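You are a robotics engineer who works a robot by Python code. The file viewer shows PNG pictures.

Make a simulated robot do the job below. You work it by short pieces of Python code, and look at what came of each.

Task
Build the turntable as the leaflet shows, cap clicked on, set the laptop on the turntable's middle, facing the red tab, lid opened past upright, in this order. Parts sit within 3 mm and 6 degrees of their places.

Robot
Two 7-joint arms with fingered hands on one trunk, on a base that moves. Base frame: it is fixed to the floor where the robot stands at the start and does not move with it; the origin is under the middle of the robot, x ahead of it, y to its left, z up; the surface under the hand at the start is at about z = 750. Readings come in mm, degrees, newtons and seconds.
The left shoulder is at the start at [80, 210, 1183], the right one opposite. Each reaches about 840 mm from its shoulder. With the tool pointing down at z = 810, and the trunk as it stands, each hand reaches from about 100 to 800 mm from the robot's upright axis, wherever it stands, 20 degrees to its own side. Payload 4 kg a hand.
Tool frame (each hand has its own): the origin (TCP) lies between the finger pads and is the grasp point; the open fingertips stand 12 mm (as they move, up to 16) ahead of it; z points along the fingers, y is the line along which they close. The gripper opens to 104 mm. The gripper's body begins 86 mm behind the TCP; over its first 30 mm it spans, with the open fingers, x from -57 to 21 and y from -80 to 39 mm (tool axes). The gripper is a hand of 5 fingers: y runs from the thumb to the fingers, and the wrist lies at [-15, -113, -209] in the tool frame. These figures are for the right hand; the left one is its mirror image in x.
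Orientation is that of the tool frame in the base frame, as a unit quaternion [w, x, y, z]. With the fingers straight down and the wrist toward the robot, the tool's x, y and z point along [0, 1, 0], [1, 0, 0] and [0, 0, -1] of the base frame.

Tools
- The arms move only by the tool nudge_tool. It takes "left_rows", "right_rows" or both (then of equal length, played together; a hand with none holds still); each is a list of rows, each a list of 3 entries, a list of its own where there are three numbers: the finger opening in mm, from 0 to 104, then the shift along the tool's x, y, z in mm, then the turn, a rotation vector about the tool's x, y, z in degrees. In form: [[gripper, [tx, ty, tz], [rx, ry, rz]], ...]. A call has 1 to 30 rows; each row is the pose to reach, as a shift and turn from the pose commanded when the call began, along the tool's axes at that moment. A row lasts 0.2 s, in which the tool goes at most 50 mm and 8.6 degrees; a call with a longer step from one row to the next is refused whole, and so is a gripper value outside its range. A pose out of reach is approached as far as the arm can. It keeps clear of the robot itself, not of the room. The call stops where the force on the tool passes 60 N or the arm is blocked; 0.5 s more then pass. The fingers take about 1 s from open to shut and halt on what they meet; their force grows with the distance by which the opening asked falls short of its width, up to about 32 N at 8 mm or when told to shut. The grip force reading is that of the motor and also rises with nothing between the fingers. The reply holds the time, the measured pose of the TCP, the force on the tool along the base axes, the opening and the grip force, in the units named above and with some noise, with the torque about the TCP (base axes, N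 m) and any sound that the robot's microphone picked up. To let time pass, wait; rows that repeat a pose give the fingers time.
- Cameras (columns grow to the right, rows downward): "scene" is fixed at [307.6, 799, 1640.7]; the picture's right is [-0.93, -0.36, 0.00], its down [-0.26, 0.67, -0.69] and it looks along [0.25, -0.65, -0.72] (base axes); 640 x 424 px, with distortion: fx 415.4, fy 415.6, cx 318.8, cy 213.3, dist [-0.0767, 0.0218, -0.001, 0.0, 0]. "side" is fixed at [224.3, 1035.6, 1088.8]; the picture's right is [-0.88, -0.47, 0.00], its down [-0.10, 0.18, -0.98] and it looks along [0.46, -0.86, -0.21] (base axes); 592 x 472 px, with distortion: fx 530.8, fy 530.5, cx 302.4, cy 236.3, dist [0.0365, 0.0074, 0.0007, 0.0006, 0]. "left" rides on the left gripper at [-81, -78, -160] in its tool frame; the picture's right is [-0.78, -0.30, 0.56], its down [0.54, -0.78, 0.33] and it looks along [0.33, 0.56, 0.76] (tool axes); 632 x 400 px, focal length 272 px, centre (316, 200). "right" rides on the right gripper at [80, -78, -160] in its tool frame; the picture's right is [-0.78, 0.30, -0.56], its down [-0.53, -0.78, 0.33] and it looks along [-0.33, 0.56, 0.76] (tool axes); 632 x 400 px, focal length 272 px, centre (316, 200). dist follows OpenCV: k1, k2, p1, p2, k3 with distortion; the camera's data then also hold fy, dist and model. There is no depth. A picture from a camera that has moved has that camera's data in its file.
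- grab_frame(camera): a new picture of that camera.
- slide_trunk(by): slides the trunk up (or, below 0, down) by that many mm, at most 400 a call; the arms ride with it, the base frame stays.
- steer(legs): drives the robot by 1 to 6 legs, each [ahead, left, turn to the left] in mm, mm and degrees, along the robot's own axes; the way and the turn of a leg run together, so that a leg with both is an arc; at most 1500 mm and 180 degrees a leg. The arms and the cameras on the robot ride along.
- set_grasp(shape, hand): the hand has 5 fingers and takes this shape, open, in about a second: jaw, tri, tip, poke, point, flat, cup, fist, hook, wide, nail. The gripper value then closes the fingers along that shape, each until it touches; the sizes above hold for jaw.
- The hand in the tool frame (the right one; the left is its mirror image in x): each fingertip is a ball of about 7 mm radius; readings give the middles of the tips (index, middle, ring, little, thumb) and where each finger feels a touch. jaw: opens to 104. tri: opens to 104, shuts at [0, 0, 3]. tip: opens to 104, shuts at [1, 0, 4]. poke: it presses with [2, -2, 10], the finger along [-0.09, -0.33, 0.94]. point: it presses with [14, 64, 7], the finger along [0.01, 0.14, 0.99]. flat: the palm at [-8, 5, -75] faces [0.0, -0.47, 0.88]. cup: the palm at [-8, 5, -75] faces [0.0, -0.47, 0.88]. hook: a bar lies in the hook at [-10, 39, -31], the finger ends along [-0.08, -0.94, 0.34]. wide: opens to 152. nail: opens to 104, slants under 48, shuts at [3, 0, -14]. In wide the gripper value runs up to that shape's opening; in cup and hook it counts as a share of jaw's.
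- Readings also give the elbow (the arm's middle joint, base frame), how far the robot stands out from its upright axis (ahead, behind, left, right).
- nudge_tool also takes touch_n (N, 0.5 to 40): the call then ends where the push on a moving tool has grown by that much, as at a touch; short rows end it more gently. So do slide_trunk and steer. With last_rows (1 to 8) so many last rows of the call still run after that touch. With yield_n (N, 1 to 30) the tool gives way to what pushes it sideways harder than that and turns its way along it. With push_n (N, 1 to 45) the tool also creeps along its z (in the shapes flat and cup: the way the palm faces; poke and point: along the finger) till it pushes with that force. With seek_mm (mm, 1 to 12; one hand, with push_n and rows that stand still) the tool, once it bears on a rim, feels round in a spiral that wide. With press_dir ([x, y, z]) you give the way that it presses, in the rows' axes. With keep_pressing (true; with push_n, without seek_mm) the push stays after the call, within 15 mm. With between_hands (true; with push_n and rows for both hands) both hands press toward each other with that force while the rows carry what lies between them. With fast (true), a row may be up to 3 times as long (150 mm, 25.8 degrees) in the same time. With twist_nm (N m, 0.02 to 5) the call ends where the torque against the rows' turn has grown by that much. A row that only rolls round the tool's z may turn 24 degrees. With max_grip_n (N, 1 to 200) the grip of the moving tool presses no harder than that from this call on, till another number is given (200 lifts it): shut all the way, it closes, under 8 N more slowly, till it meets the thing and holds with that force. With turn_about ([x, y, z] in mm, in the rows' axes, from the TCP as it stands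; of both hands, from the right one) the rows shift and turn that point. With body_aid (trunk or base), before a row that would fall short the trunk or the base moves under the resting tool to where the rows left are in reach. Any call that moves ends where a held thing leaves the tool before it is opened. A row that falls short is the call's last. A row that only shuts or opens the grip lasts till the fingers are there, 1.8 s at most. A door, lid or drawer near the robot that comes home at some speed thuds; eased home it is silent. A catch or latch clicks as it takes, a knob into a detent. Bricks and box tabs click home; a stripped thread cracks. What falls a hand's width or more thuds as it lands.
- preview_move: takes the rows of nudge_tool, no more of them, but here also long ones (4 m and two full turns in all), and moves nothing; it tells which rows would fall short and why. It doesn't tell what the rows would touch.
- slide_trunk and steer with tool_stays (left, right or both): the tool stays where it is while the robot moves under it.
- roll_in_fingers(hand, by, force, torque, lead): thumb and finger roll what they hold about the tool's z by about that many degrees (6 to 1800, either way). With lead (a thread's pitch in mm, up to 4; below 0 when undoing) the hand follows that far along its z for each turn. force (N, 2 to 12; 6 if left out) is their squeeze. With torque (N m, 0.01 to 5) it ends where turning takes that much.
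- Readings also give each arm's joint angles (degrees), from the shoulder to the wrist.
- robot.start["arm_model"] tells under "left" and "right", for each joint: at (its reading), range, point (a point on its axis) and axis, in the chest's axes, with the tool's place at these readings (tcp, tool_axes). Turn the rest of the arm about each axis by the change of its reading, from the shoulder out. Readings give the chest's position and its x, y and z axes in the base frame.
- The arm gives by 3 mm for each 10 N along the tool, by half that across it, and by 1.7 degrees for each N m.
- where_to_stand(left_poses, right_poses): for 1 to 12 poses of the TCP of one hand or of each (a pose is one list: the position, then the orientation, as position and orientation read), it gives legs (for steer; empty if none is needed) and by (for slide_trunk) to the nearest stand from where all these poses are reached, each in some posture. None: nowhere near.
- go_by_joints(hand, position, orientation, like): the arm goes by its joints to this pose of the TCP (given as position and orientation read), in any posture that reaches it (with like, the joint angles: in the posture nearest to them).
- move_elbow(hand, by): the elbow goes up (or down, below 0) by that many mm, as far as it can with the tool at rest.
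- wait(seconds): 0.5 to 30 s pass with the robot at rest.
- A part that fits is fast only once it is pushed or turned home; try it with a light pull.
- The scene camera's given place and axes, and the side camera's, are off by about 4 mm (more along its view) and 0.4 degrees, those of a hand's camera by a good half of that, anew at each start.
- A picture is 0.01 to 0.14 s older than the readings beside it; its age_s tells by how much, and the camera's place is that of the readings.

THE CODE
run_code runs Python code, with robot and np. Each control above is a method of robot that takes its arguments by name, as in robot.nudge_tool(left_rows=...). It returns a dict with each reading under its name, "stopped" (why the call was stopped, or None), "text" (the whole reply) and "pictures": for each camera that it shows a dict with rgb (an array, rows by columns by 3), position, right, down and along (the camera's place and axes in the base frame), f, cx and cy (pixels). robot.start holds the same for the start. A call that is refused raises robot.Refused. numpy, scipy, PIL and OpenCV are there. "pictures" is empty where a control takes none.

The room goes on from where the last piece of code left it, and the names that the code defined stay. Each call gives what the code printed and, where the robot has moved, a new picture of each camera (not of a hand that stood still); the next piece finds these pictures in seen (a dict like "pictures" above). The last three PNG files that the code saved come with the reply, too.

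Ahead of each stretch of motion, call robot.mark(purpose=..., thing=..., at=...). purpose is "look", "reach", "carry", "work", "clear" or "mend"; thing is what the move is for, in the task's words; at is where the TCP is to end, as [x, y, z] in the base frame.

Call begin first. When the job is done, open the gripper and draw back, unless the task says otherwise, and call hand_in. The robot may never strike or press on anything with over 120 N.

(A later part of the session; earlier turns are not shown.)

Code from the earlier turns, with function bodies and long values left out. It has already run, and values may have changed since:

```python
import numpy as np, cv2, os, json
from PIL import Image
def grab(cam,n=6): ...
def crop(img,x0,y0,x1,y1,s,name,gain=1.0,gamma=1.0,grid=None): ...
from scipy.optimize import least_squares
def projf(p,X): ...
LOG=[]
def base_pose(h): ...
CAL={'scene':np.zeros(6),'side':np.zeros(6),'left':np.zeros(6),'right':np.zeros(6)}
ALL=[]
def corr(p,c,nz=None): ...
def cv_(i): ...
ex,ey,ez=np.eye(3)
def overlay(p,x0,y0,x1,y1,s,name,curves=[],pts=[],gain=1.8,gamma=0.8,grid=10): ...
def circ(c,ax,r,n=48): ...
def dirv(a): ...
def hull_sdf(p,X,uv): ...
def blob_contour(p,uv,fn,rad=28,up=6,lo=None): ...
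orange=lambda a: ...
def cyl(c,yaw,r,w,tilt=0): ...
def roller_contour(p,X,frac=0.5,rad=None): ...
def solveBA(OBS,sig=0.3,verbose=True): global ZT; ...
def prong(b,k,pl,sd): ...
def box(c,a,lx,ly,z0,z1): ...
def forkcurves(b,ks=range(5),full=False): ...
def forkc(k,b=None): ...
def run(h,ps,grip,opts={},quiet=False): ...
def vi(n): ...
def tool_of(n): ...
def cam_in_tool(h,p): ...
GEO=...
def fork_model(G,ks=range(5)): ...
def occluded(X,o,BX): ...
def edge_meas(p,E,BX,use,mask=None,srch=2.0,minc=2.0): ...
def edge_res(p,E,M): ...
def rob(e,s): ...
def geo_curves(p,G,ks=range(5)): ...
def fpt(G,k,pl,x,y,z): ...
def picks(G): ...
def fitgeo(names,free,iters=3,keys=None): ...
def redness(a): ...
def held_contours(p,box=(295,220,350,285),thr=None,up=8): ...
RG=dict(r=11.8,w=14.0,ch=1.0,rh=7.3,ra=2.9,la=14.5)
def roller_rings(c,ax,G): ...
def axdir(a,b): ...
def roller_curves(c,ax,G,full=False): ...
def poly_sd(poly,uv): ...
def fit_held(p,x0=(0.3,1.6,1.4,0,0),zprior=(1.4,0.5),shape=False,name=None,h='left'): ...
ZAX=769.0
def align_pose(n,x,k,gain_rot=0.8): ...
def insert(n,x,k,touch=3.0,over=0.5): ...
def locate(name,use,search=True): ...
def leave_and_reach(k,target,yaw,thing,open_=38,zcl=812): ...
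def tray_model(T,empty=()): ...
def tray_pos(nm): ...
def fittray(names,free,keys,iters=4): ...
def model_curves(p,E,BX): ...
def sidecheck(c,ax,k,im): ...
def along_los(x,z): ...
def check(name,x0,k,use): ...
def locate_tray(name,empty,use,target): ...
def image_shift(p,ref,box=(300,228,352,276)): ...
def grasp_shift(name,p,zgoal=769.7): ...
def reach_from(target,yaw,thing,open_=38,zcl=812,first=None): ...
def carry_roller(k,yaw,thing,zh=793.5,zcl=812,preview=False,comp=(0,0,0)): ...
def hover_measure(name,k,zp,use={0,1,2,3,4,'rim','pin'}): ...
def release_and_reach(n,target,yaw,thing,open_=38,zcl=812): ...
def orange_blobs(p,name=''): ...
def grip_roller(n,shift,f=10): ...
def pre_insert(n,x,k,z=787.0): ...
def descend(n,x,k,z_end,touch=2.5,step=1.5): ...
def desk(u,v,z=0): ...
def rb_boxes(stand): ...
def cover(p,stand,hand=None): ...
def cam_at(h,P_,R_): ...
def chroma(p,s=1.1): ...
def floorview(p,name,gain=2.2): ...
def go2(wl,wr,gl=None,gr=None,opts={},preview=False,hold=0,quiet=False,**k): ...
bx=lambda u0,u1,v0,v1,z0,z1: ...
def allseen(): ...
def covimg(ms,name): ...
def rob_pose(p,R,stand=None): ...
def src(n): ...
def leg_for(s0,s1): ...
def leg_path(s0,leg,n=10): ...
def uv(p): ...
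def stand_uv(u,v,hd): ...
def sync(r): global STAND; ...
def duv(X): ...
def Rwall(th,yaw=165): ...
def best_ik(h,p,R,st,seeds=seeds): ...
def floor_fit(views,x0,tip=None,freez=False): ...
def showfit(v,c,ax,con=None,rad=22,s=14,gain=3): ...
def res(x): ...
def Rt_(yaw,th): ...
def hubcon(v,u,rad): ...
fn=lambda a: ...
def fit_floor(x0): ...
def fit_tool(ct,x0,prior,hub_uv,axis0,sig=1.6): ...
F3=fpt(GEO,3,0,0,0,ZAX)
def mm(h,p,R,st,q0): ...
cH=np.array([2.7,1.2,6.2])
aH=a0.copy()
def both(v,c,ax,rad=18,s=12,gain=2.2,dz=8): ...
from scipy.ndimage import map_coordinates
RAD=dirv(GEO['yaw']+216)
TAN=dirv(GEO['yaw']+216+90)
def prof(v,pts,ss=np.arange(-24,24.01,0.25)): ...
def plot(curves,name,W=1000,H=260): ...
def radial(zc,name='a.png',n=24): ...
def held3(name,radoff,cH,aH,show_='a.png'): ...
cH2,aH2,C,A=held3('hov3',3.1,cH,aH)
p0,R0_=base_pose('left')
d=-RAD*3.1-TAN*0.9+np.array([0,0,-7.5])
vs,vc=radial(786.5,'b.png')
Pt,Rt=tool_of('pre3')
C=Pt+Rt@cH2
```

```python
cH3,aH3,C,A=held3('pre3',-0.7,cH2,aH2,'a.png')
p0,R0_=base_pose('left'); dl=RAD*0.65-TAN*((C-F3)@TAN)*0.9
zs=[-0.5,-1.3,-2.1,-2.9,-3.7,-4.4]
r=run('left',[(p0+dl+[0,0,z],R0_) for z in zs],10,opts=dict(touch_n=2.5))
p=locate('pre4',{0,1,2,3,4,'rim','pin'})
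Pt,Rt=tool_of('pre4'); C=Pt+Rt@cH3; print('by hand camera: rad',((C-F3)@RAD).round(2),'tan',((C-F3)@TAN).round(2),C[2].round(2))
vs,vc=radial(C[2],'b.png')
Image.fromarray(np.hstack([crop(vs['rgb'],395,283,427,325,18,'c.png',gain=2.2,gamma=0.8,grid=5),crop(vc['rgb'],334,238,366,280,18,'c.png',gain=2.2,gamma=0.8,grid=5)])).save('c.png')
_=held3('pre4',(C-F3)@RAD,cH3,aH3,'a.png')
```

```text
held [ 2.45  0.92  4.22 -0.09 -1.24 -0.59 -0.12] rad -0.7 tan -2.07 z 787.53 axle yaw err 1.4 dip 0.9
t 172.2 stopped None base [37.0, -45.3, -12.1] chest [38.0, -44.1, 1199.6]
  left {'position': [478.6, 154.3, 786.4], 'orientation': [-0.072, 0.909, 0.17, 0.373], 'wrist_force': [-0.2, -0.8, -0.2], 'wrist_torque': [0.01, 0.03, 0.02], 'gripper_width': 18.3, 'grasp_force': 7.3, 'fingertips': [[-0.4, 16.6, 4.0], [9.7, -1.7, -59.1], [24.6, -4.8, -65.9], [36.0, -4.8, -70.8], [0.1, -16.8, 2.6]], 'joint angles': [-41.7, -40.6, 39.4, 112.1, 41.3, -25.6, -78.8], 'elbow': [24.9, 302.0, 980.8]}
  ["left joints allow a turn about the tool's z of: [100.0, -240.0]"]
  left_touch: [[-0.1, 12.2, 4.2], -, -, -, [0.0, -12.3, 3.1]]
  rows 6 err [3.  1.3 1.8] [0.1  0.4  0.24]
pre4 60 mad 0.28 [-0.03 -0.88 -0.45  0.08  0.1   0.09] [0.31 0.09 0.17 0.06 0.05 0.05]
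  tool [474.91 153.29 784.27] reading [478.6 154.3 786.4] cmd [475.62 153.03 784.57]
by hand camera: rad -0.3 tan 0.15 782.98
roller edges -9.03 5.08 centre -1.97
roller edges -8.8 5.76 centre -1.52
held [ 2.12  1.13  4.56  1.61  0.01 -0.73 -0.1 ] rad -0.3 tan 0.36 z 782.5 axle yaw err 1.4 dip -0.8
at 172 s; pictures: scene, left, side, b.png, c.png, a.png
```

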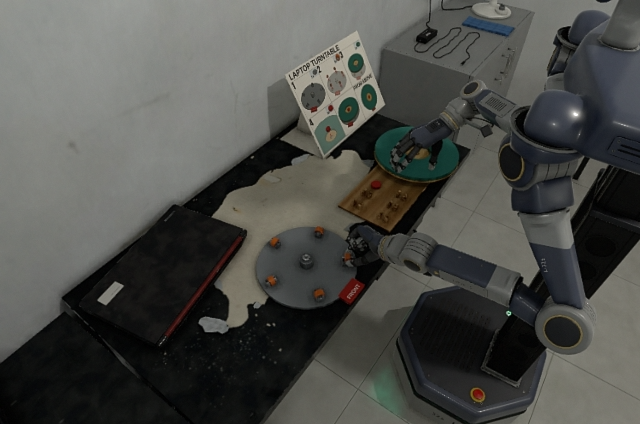

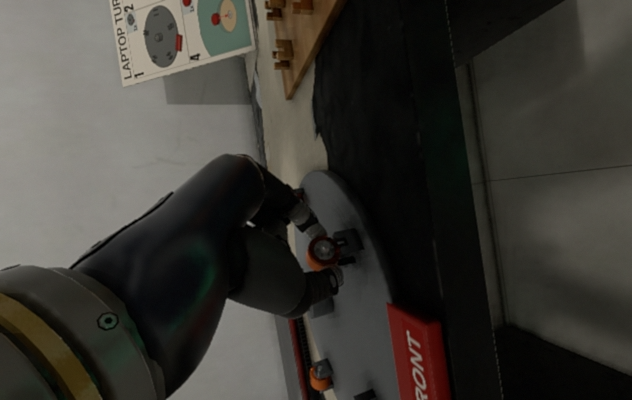

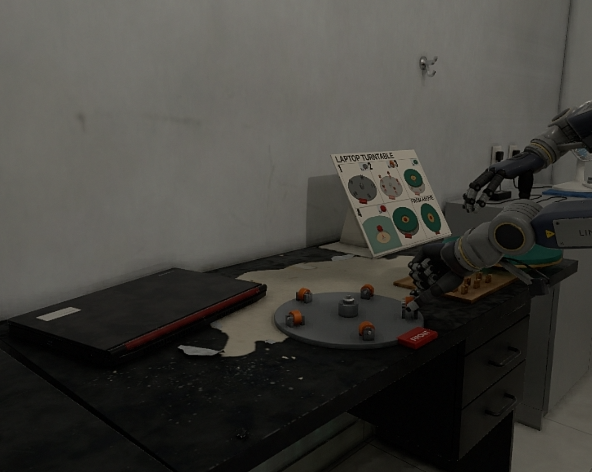

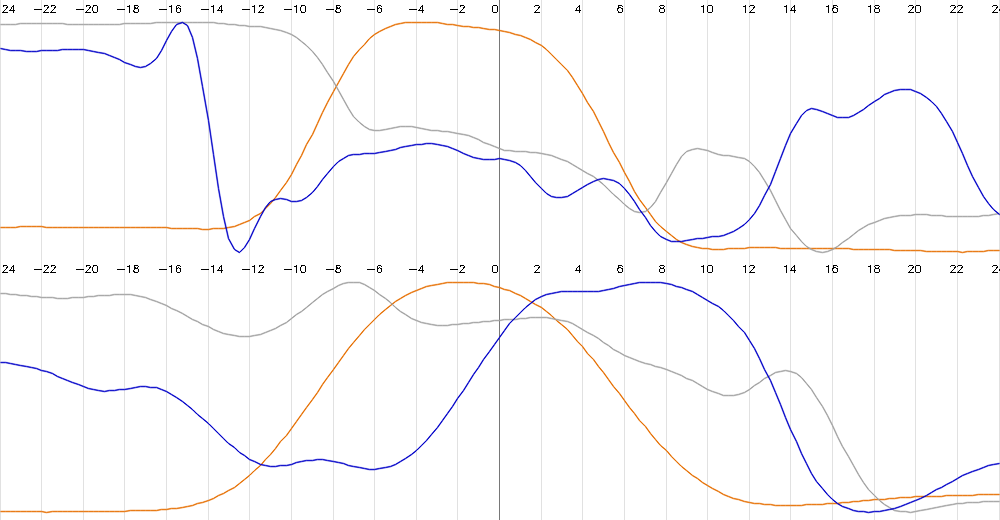

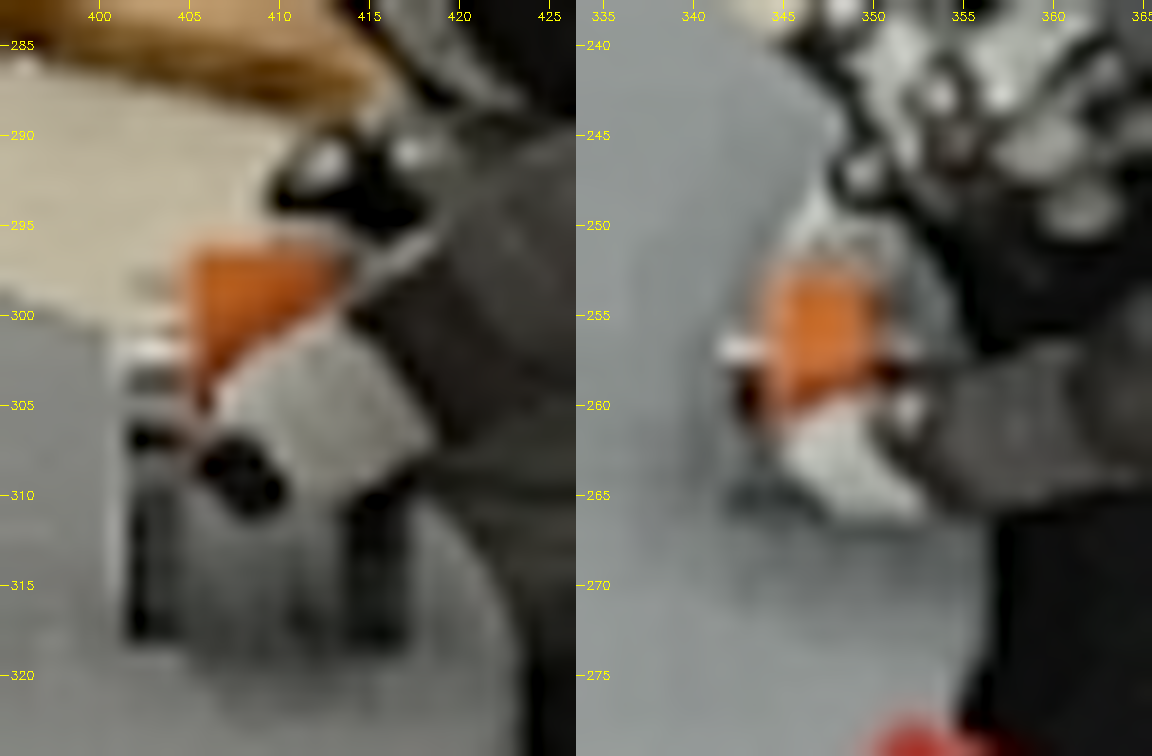

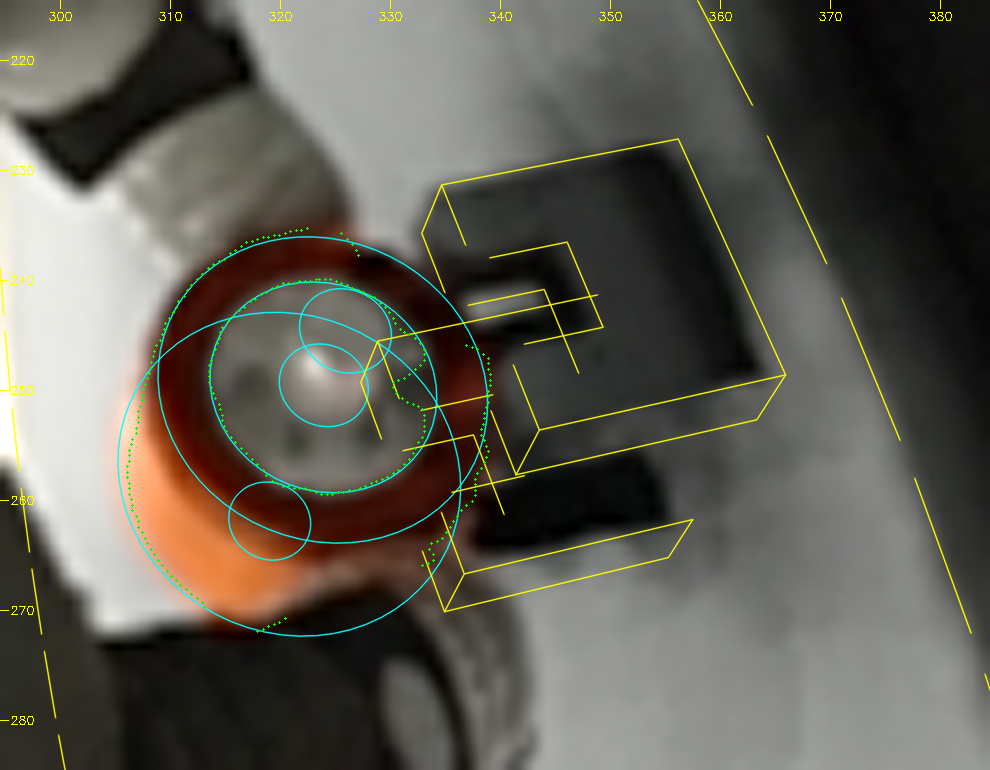

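```python
p0,R0_=base_pose('left'); dl=RAD*0.95
zs=[0,-0.7,-1.6,-2.5,-3.4,-4.3,-5.2]
r=run('left',[(p0+dl+[0,0,z],R0_) for z in zs],10,opts=dict(touch_n=2.5))
p=locate('pre5',{0,1,2,3,4,'rim','pin'})
Pt,Rt=tool_of('pre5'); C=Pt+Rt@cH3; print('by hand camera: rad',((C-F3)@RAD).round(2),'tan',((C-F3)@TAN).round(2),C[2].round(2))
vs,vc=radial(C[2],'b.png')
Image.fromarray(np.hstack([crop(vs['rgb'],395,283,427,325,18,'b.png',gain=2.2,gamma=0.8,grid=5),crop(vc['rgb'],334,238,366,280,18,'b.png',gain=2.2,gamma=0.8,grid=5)])).save('b.png')
_=held3('pre5',(C-F3)@RAD,cH3,aH3,'a.png')
```

```text
t 173.9 stopped None base [37.0, -45.3, -12.1] chest [38.2, -44.2, 1199.6]
  left {'position': [477.9, 152.7, 780.4], 'orientation': [-0.072, 0.909, 0.17, 0.373], 'wrist_force': [-0.3, 0.1, -0.6], 'wrist_torque': [-0.01, -0.01, -0.02], 'gripper_width': 18.0, 'grasp_force': 6.5, 'fingertips': [[-0.4, 16.6, 4.0], [9.7, -1.7, -59.1], [24.6, -4.8, -65.9], [36.0, -4.8, -70.8], [0.1, -16.8, 2.6]], 'joint angles': [-41.7, -40.6, 38.9, 111.4, 41.3, -24.6, -79.0], 'elbow': [24.9, 302.0, 980.8]}
  ["left joints allow a turn about the tool's z of: [110.0, -240.0]"]
  left_touch: [[-0.4, 12.2, 4.9], -, -, -, [0.1, -12.1, 3.2]]
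  rows 7 err [3.2 0.  1. ] [0.1  0.4  0.24]
pre5 60 mad 0.2 [ 0.22 -0.28  0.64  0.03  0.03  0.06] [0.27 0.12 0.14 0.06 0.05 0.05]
  tool [474.87 152.61 780.09] reading [477.9 152.7 780.4] cmd [474.73 152.69 779.37]
by hand camera: rad -0.02 tan 0.76 778.81
roller edges -7.77 5.77 centre -1.0
roller edges -7.65 6.2 centre -0.72
held [ 2.12  0.98  4.55  0.18  0.29 -0.63 -0.25] rad -0.02 tan 0.82 z 778.34 axle yaw err 1.1 dip 0.7
at 174 s; pictures: scene, left, side, b.png, a.png
```

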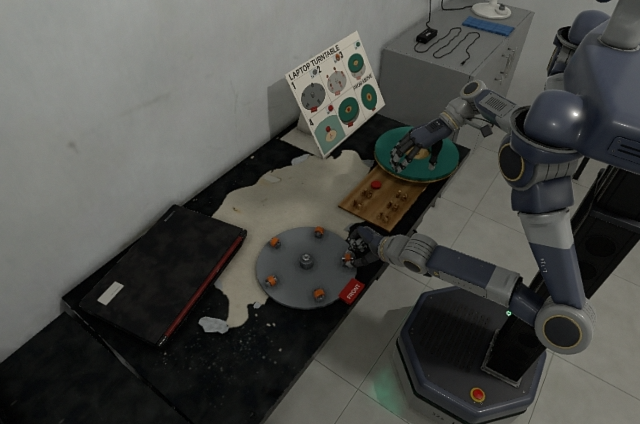

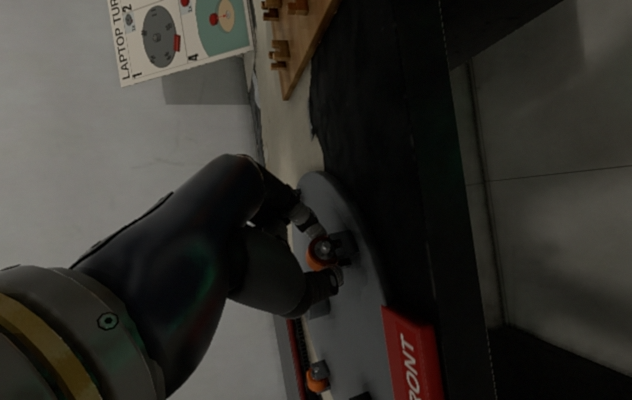

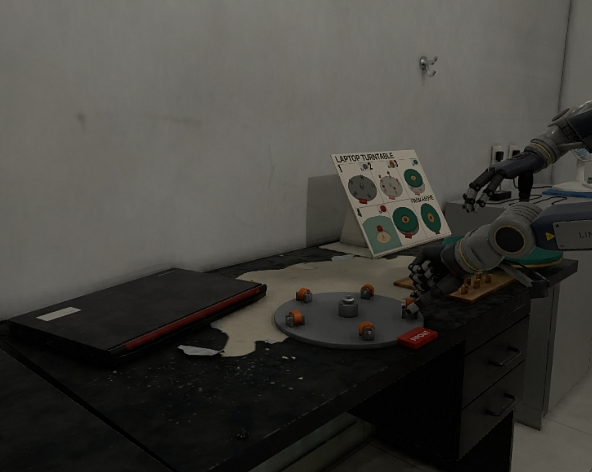

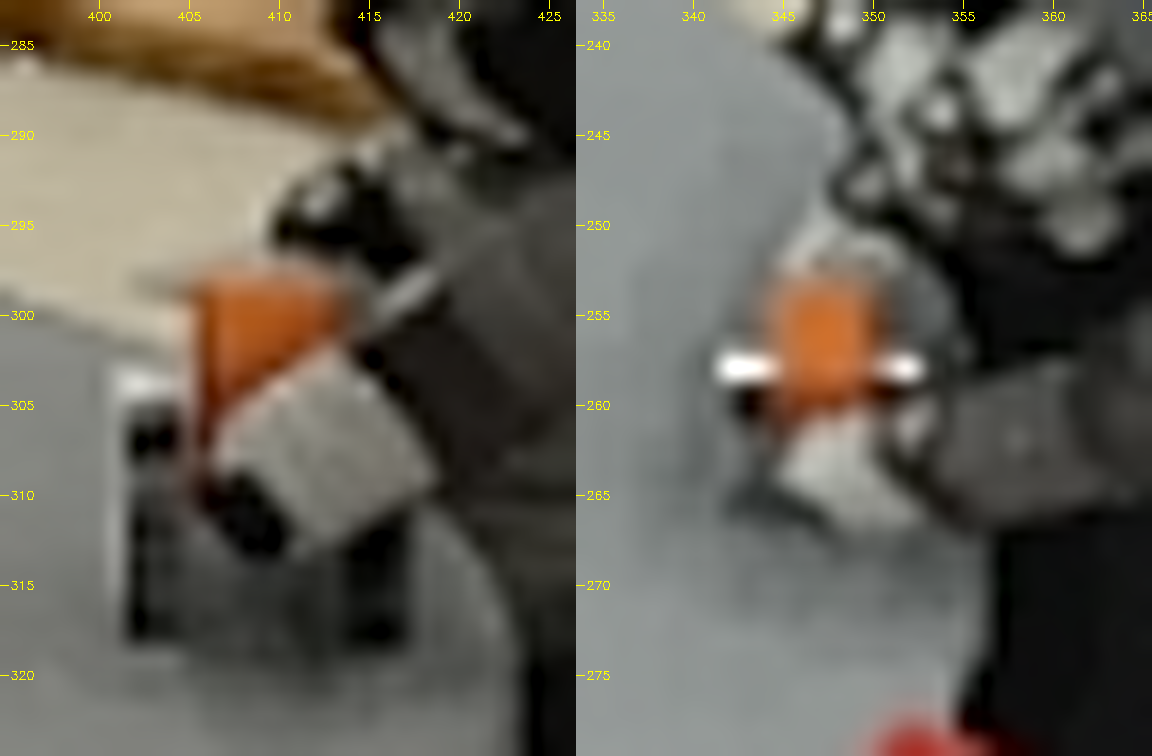

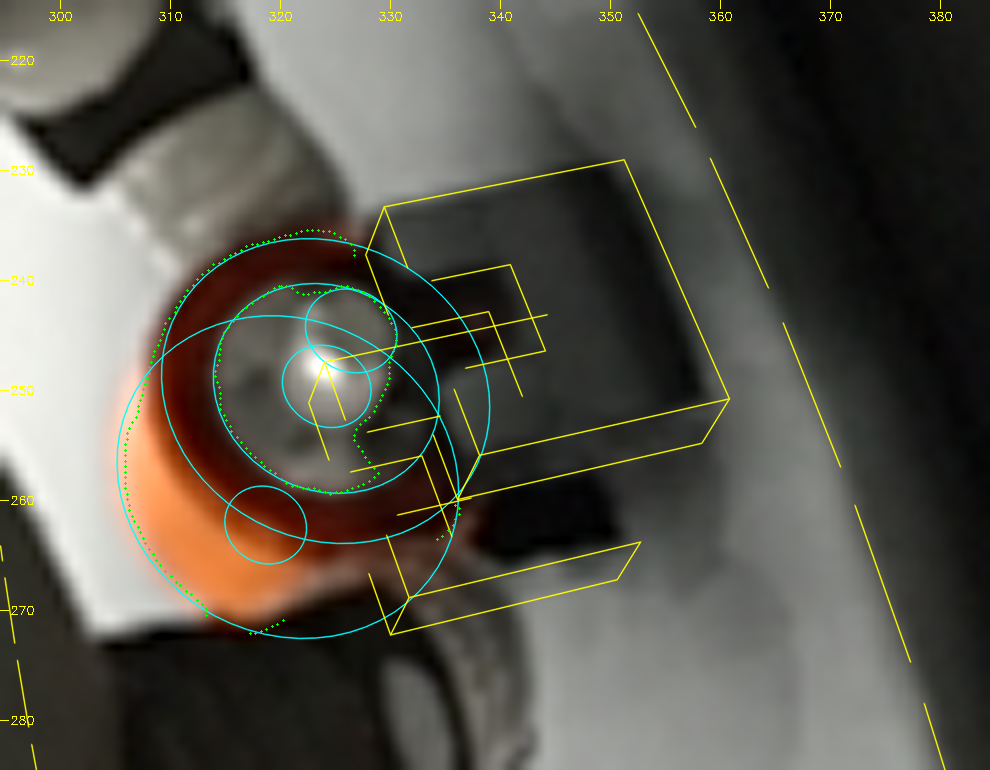

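```python
p0,R0_=base_pose('left'); dl=-TAN*0.6+RAD*0.1
zs=list(-np.arange(0.5,8.6,1.0))
r=run('left',[(p0+dl+[0,0,z],R0_) for z in zs],10,opts=dict(touch_n=2.5))
p=locate('in3',{0,1,2,4,'rim','pin',3})
Pt,Rt=tool_of('in3'); C=Pt+Rt@cH3; print('by hand camera: rad',((C-F3)@RAD).round(2),'tan',((C-F3)@TAN).round(2),C[2].round(2))
vs=corr(grab('side',16),CAL['side']); vc=corr(grab('scene',16),CAL['scene'])
Image.fromarray(np.hstack([both(v,F3,RAD,rad=16,s=16,dz=0) for v in (vs,vc)])).save('b.png')
overlay(cv_('in3'),295,215,385,285,11,'a.png',roller_curves(F3,-RAD,RG),gain=2.8);
```

```text
t 176.1 stopped None base [37.0, -45.3, -12.1] chest [38.1, -44.1, 1199.6]
  left {'position': [477.8, 153.9, 772.2], 'orientation': [-0.072, 0.909, 0.17, 0.374], 'wrist_force': [0.3, 0.7, 0.8], 'wrist_torque': [0.0, -0.01, 0.02], 'gripper_width': 18.0, 'grasp_force': 7.0, 'fingertips': [[-0.4, 16.6, 4.0], [9.7, -1.7, -59.1], [24.6, -4.8, -65.9], [36.0, -4.8, -70.8], [0.1, -16.8, 2.6]], 'joint angles': [-42.1, -40.6, 38.2, 109.8, 41.6, -22.9, -79.5], 'elbow': [26.7, 301.6, 983.0]}
  ["left joints allow a turn about the tool's z of: [110.0, -240.0]"]
  left_touch: [[0.2, 12.4, 3.7], -, -, -, [0.1, -12.1, 3.2]]
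  rows 9 err [3.4 0.7 1.3] [0.12 0.29 0.23]
in3 44 mad 0.31 [-2.49  0.91 -0.67  0.02  0.14  0.05] [0.42 0.26 0.19 0.06 0.06 0.08]
  tool [473.61 153.56 771.88] reading [477.8 153.9 772.2] cmd [474.42 153.21 770.87]
by hand camera: rad 0.81 tan -0.57 770.6
at 176 s; pictures: scene, left, side, b.png, a.png
```

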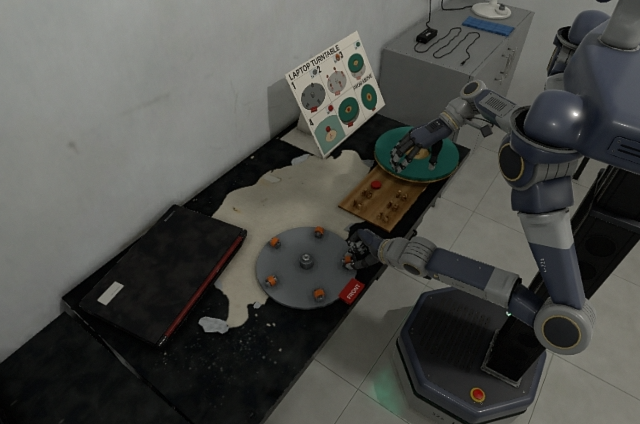

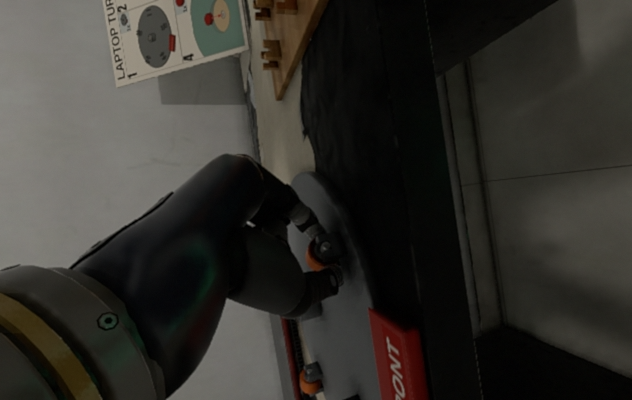

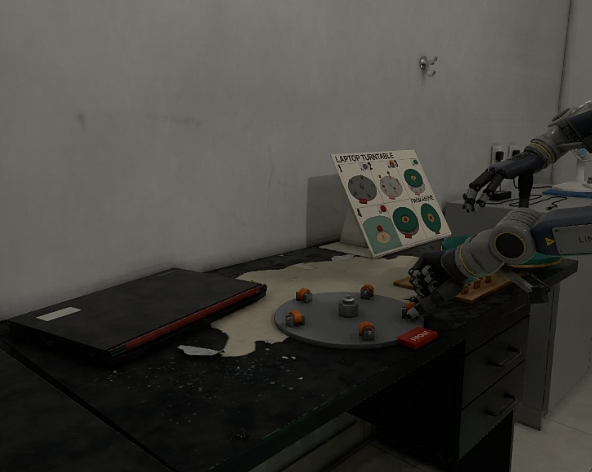

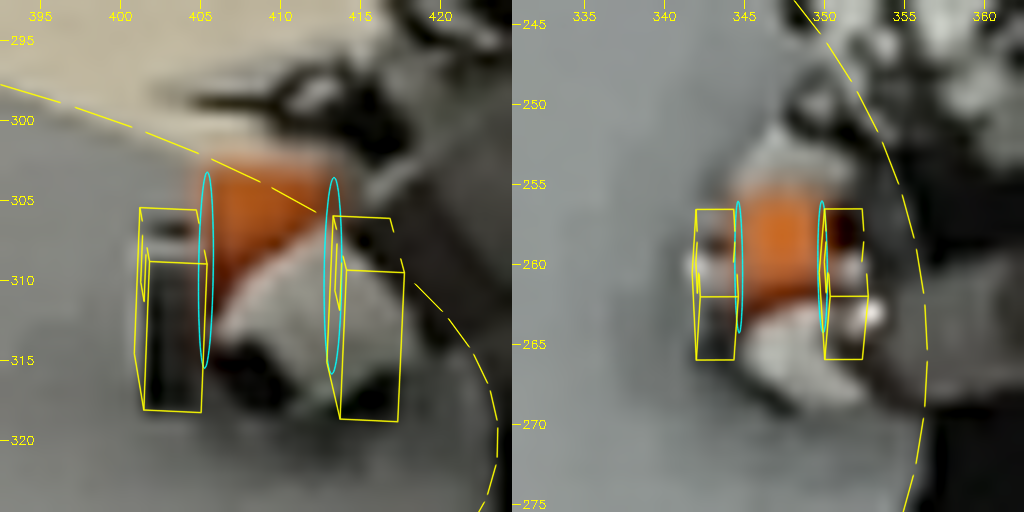

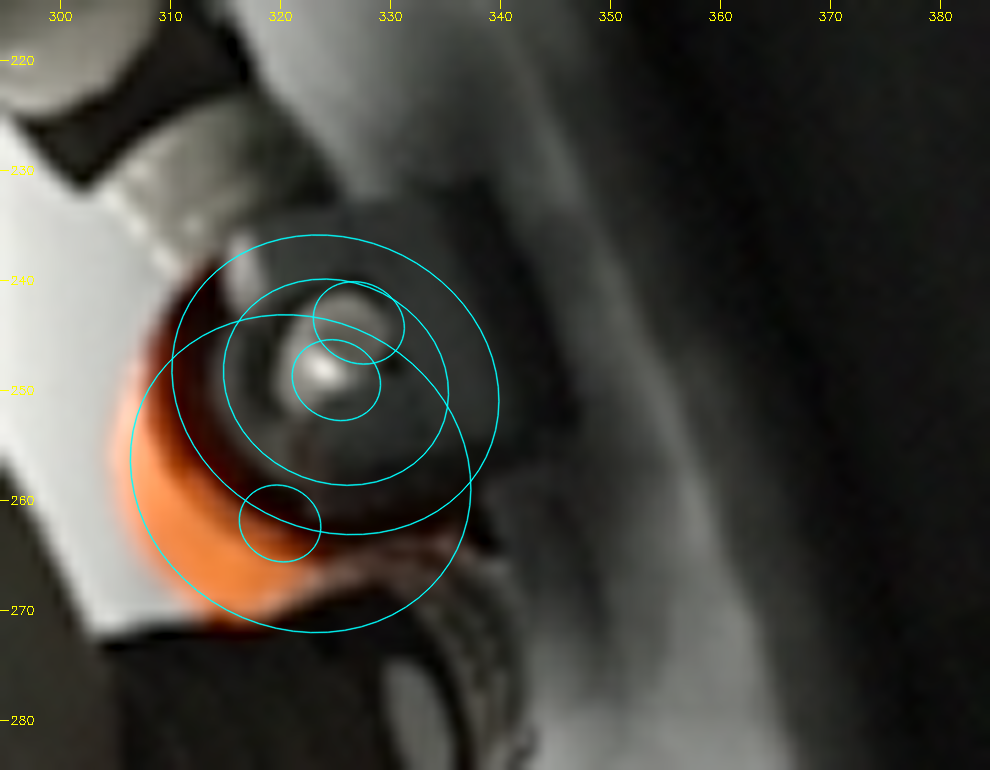

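```python
p0,R0_=base_pose('left'); zt=-R0_[:,2]
Pend=p0+zt*45+np.array([0,0,35.])
robot.mark(purpose='clear',thing='roller',at=[float(v) for v in Pend])
ps=[(p0+[0,0,-0.6],R0_),(p0+[0,0,-0.3],R0_),(p0+zt*2+[0,0,1.5],R0_),(p0+zt*7+[0,0,6],R0_),(p0+zt*20+[0,0,17],R0_),(Pend,R0_)]
r=run('left',ps,[29,36,38,38,38,38])
p=locate('out3',{0,1,2,4,'rim','pin',3}); v=cv_('out3')
cs=sum([roller_curves(fpt(GEO,k,0,0,0,ZAX),-dirv(GEO['yaw']+72*k),RG)[:2] for k in range(5)],[])
overlay(v,320,150,520,400,4.4,'a.png',cs,gain=2.4,grid=20)
vs=corr(grab('side',12),CAL['side']); overlay(vs,270,275,445,355,7,'b.png',cs,gain=2.2,grid=20);
```

```text
t 178.6 stopped None base [37.0, -45.3, -12.1] chest [37.6, -44.4, 1199.6]
  left {'position': [446.6, 143.1, 837.7], 'orientation': [-0.072, 0.909, 0.17, 0.374], 'wrist_force': [0.0, -0.1, -0.6], 'wrist_torque': [-0.02, -0.03, 0.03], 'gripper_width': 36.6, 'grasp_force': 0.0, 'fingertips': [[0.1, 26.3, 3.5], [8.1, -3.8, -48.0], [24.8, -7.3, -54.8], [36.1, -7.9, -62.4], [0.2, -25.9, 3.4]], 'joint angles': [-33.7, -45.0, 34.9, 125.2, 36.0, -31.7, -73.7], 'elbow': [-6.8, 293.9, 999.5]}
  ["left joints allow a turn about the tool's z of: [100.0, -70.0]"]
  rows 6 err [1.9 1.3 0. ] [0.12 0.29 0.23]
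out3 96 mad 0.26 [-1.56 -1.53 -1.39  0.08  0.02  0.08] [0.23 0.13 0.21 0.05 0.05 0.05]
  tool [444.55 141.86 836.39] reading [446.6 143.1 837.7] cmd [444.73 141.78 837.69]
at 179 s; pictures: scene, left, side, a.png, b.png
```

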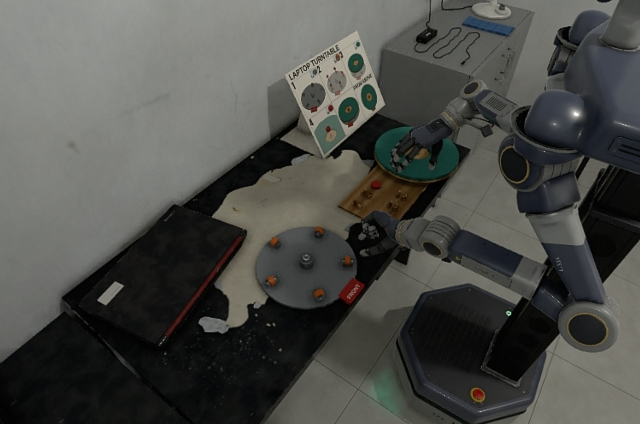

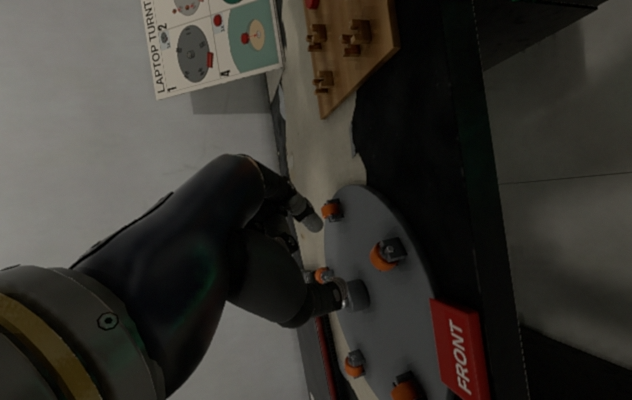

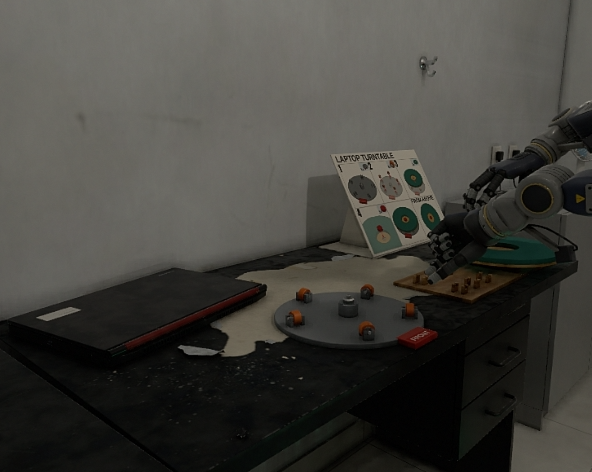

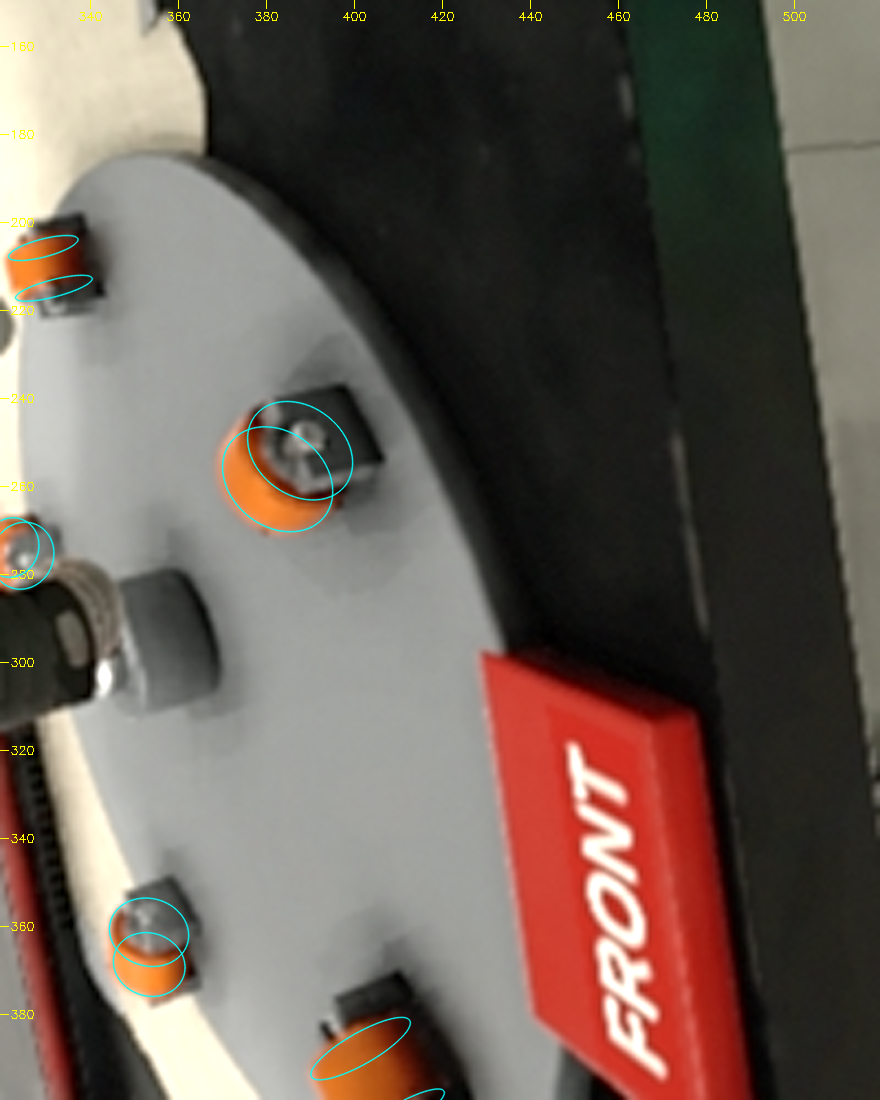

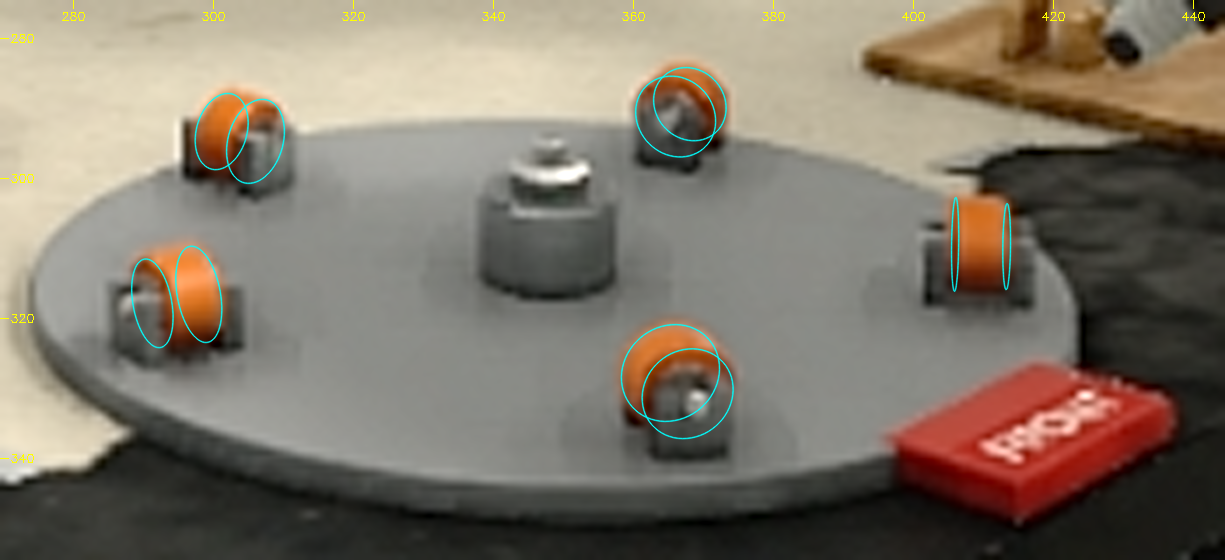

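```python
print([ (a['cam'],a['name']) for a in ALL])
s0=[a for a in ALL if a['cam']=='side'][0]; c0_=[a for a in ALL if a['cam']=='scene'][0]
vs0=corr(s0['p'],CAL['side']); vc0=corr(c0_['p'],CAL['scene'])
crop(vs0['rgb'],430,222,585,305,8,'a.png',gain=2.6,gamma=0.75,grid=10)
crop(vc0['rgb'],360,115,470,205,10,'b.png',gain=2.2,gamma=0.75,grid=10)
pr=grab('right',12); crop(pr['rgb'],200,200,480,400,4,'c.png',gain=2.4,gamma=0.75,grid=20);
```

```text
[('scene', 'S0'), ('scene', 'S2'), ('side', 'D0'), ('side', 'D1'), ('left', 'L0'), ('left', 'L1'), ('left', 'L2'), ('right', 'R0'), ('right', 'R1'), ('left', 'L3'), ('left', 'L4'), ('left', 'L5'), ('left', 'L6'), ('left', 'L7'), ('left', 'L8'), ('left', 'L10'), ('left', 'L11'), ('left', 'L12b'), ('left', 'L12'), ('left', 'L13'), ('left', 'L14'), ('left', 'L15'), ('left', 'L16'), ('left', 'L17'), ('left', 'L18'), ('left', 'L19'), ('left', 'L20'), ('left', 'L21'), ('left', 'L22'), ('left', 'L23'), ('left', 'LS1'), ('left', 'LS2'), ('right', 'RS3'), ('right', 'RS4'), ('left', 'LS5'), ('left', 'LS6'), ('left', 'LS7'), ('right', 'RS8'), ('left', 'LS9'), ('right', 'RS10'), ('left', 'LS11'), ('right', 'RS12'), ('right', 'RS13'), ('left', 'LS14'), ('right', 'RS15'), ('left', 'floor1'), ('left', 'floor2'), ('left', 'floor3'), ('left', 'floor4'), ('left', 'back1'), ('right', 'backR'), ('left', 'hov3'), ('right', 'hovR'), ('left', 'pre3'), ('left', 'pre4'), ('left', 'pre5'), ('left', 'in3'), ('left', 'out3')]
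at 179 s; pictures: a.png, b.png, c.png
```

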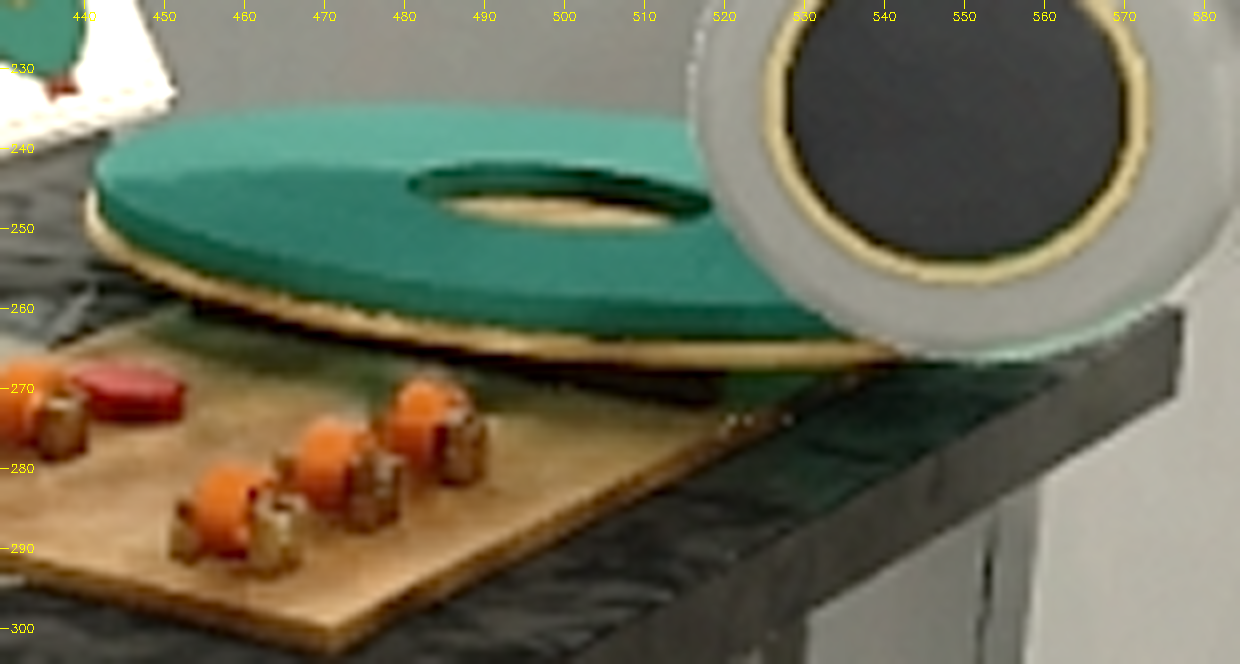

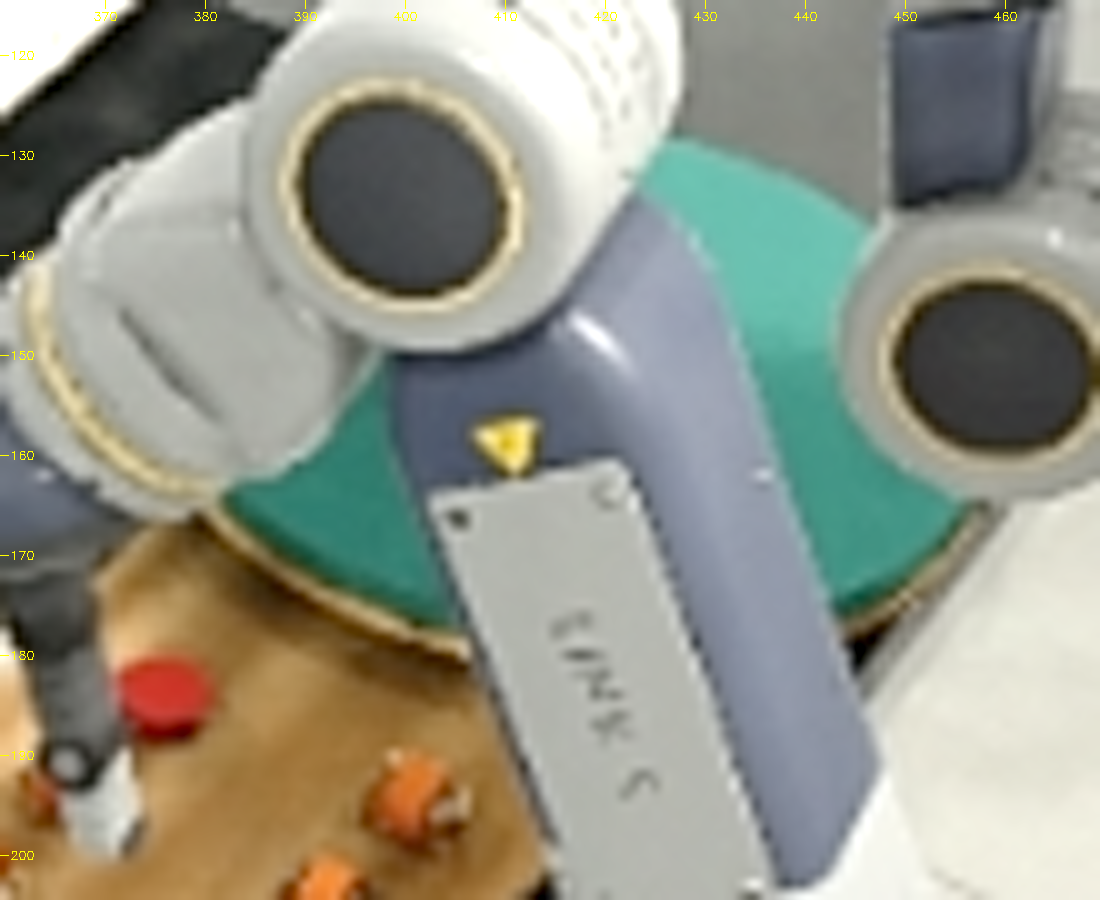

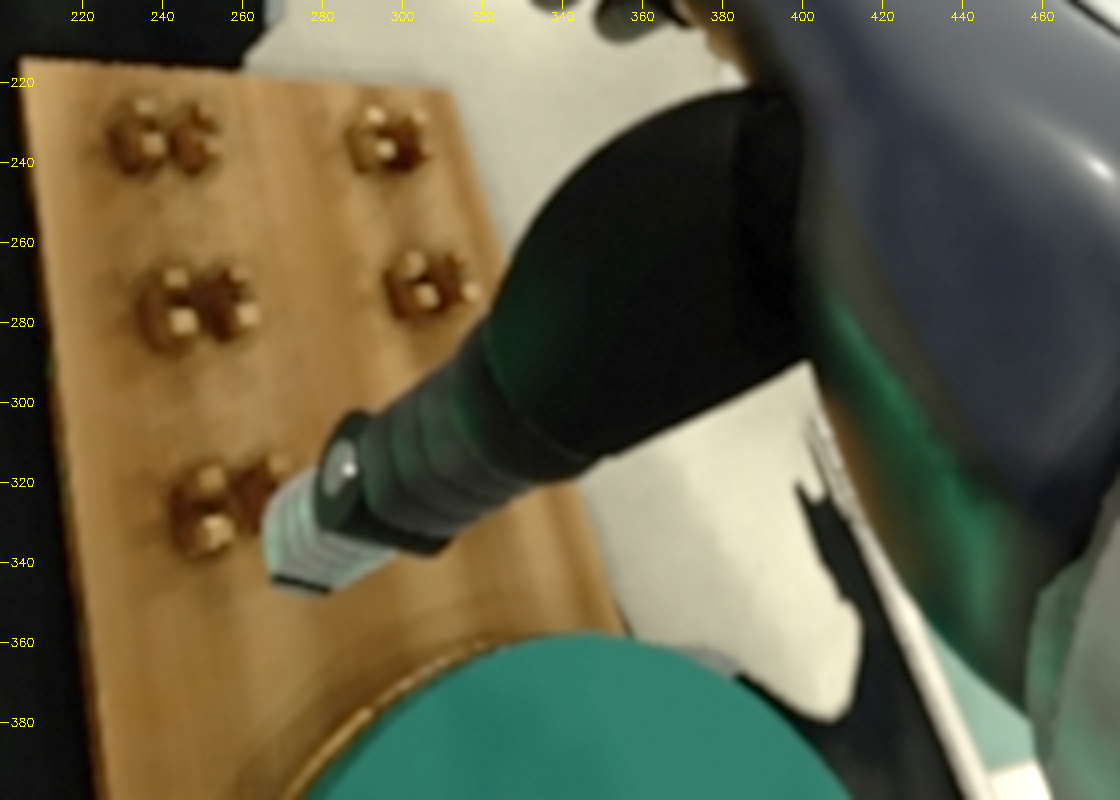

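```python
idx=[i for i,r in enumerate(LOG) if r.get('pictures') and 'side' in r['pictures'] and 125<r.get('time',0)<162]; print([(i,LOG[i]['time']) for i in idx])
def avgpic(cam,idx):
    p=dict(LOG[idx[0]]['pictures'][cam]); p['rgb']=np.mean([LOG[i]['pictures'][cam]['rgb'].astype(float) for i in idx],0); return corr(p,CAL[cam])
if idx:
    vsA=avgpic('side',idx); vcA=avgpic('scene',idx)
else:
    vsA=corr(grab('side',12),CAL['side']); vcA=corr(grab('scene',12),CAL['scene'])
Z=np.array([0,0,1.])
PL=dict(x=405.,y=-345.,zt=790.,Ro=133.,Ri=42.,h=10.,Rw=135.,hw=7.,Rh=10.5)
def plat_curves(PL,c=None,n=Z):
    c=np.array([PL['x'],PL['y'],PL['zt']]) if c is None else c
    return [circ(c,n,PL['Ro'],120),circ(c,n,PL['Ri'],60),(circ(c-n*PL['h'],n,PL['Ri'],60),(255,0,255)),(circ(c-n*PL['h'],n,PL['Rh'],30),(255,0,255)),(circ(c-n*(PL['h']+PL['hw']),n,PL['Rw'],120),(255,255,0))]
overlay(vsA,430,222,585,290,8,'a.png',plat_curves(PL),gain=2.4,gamma=0.75)
overlay(vcA,365,118,470,195,11,'b.png',plat_curves(PL),gain=2.2,gamma=0.75);
```

```text
[]
at 179 s; pictures: a.png, b.png
```

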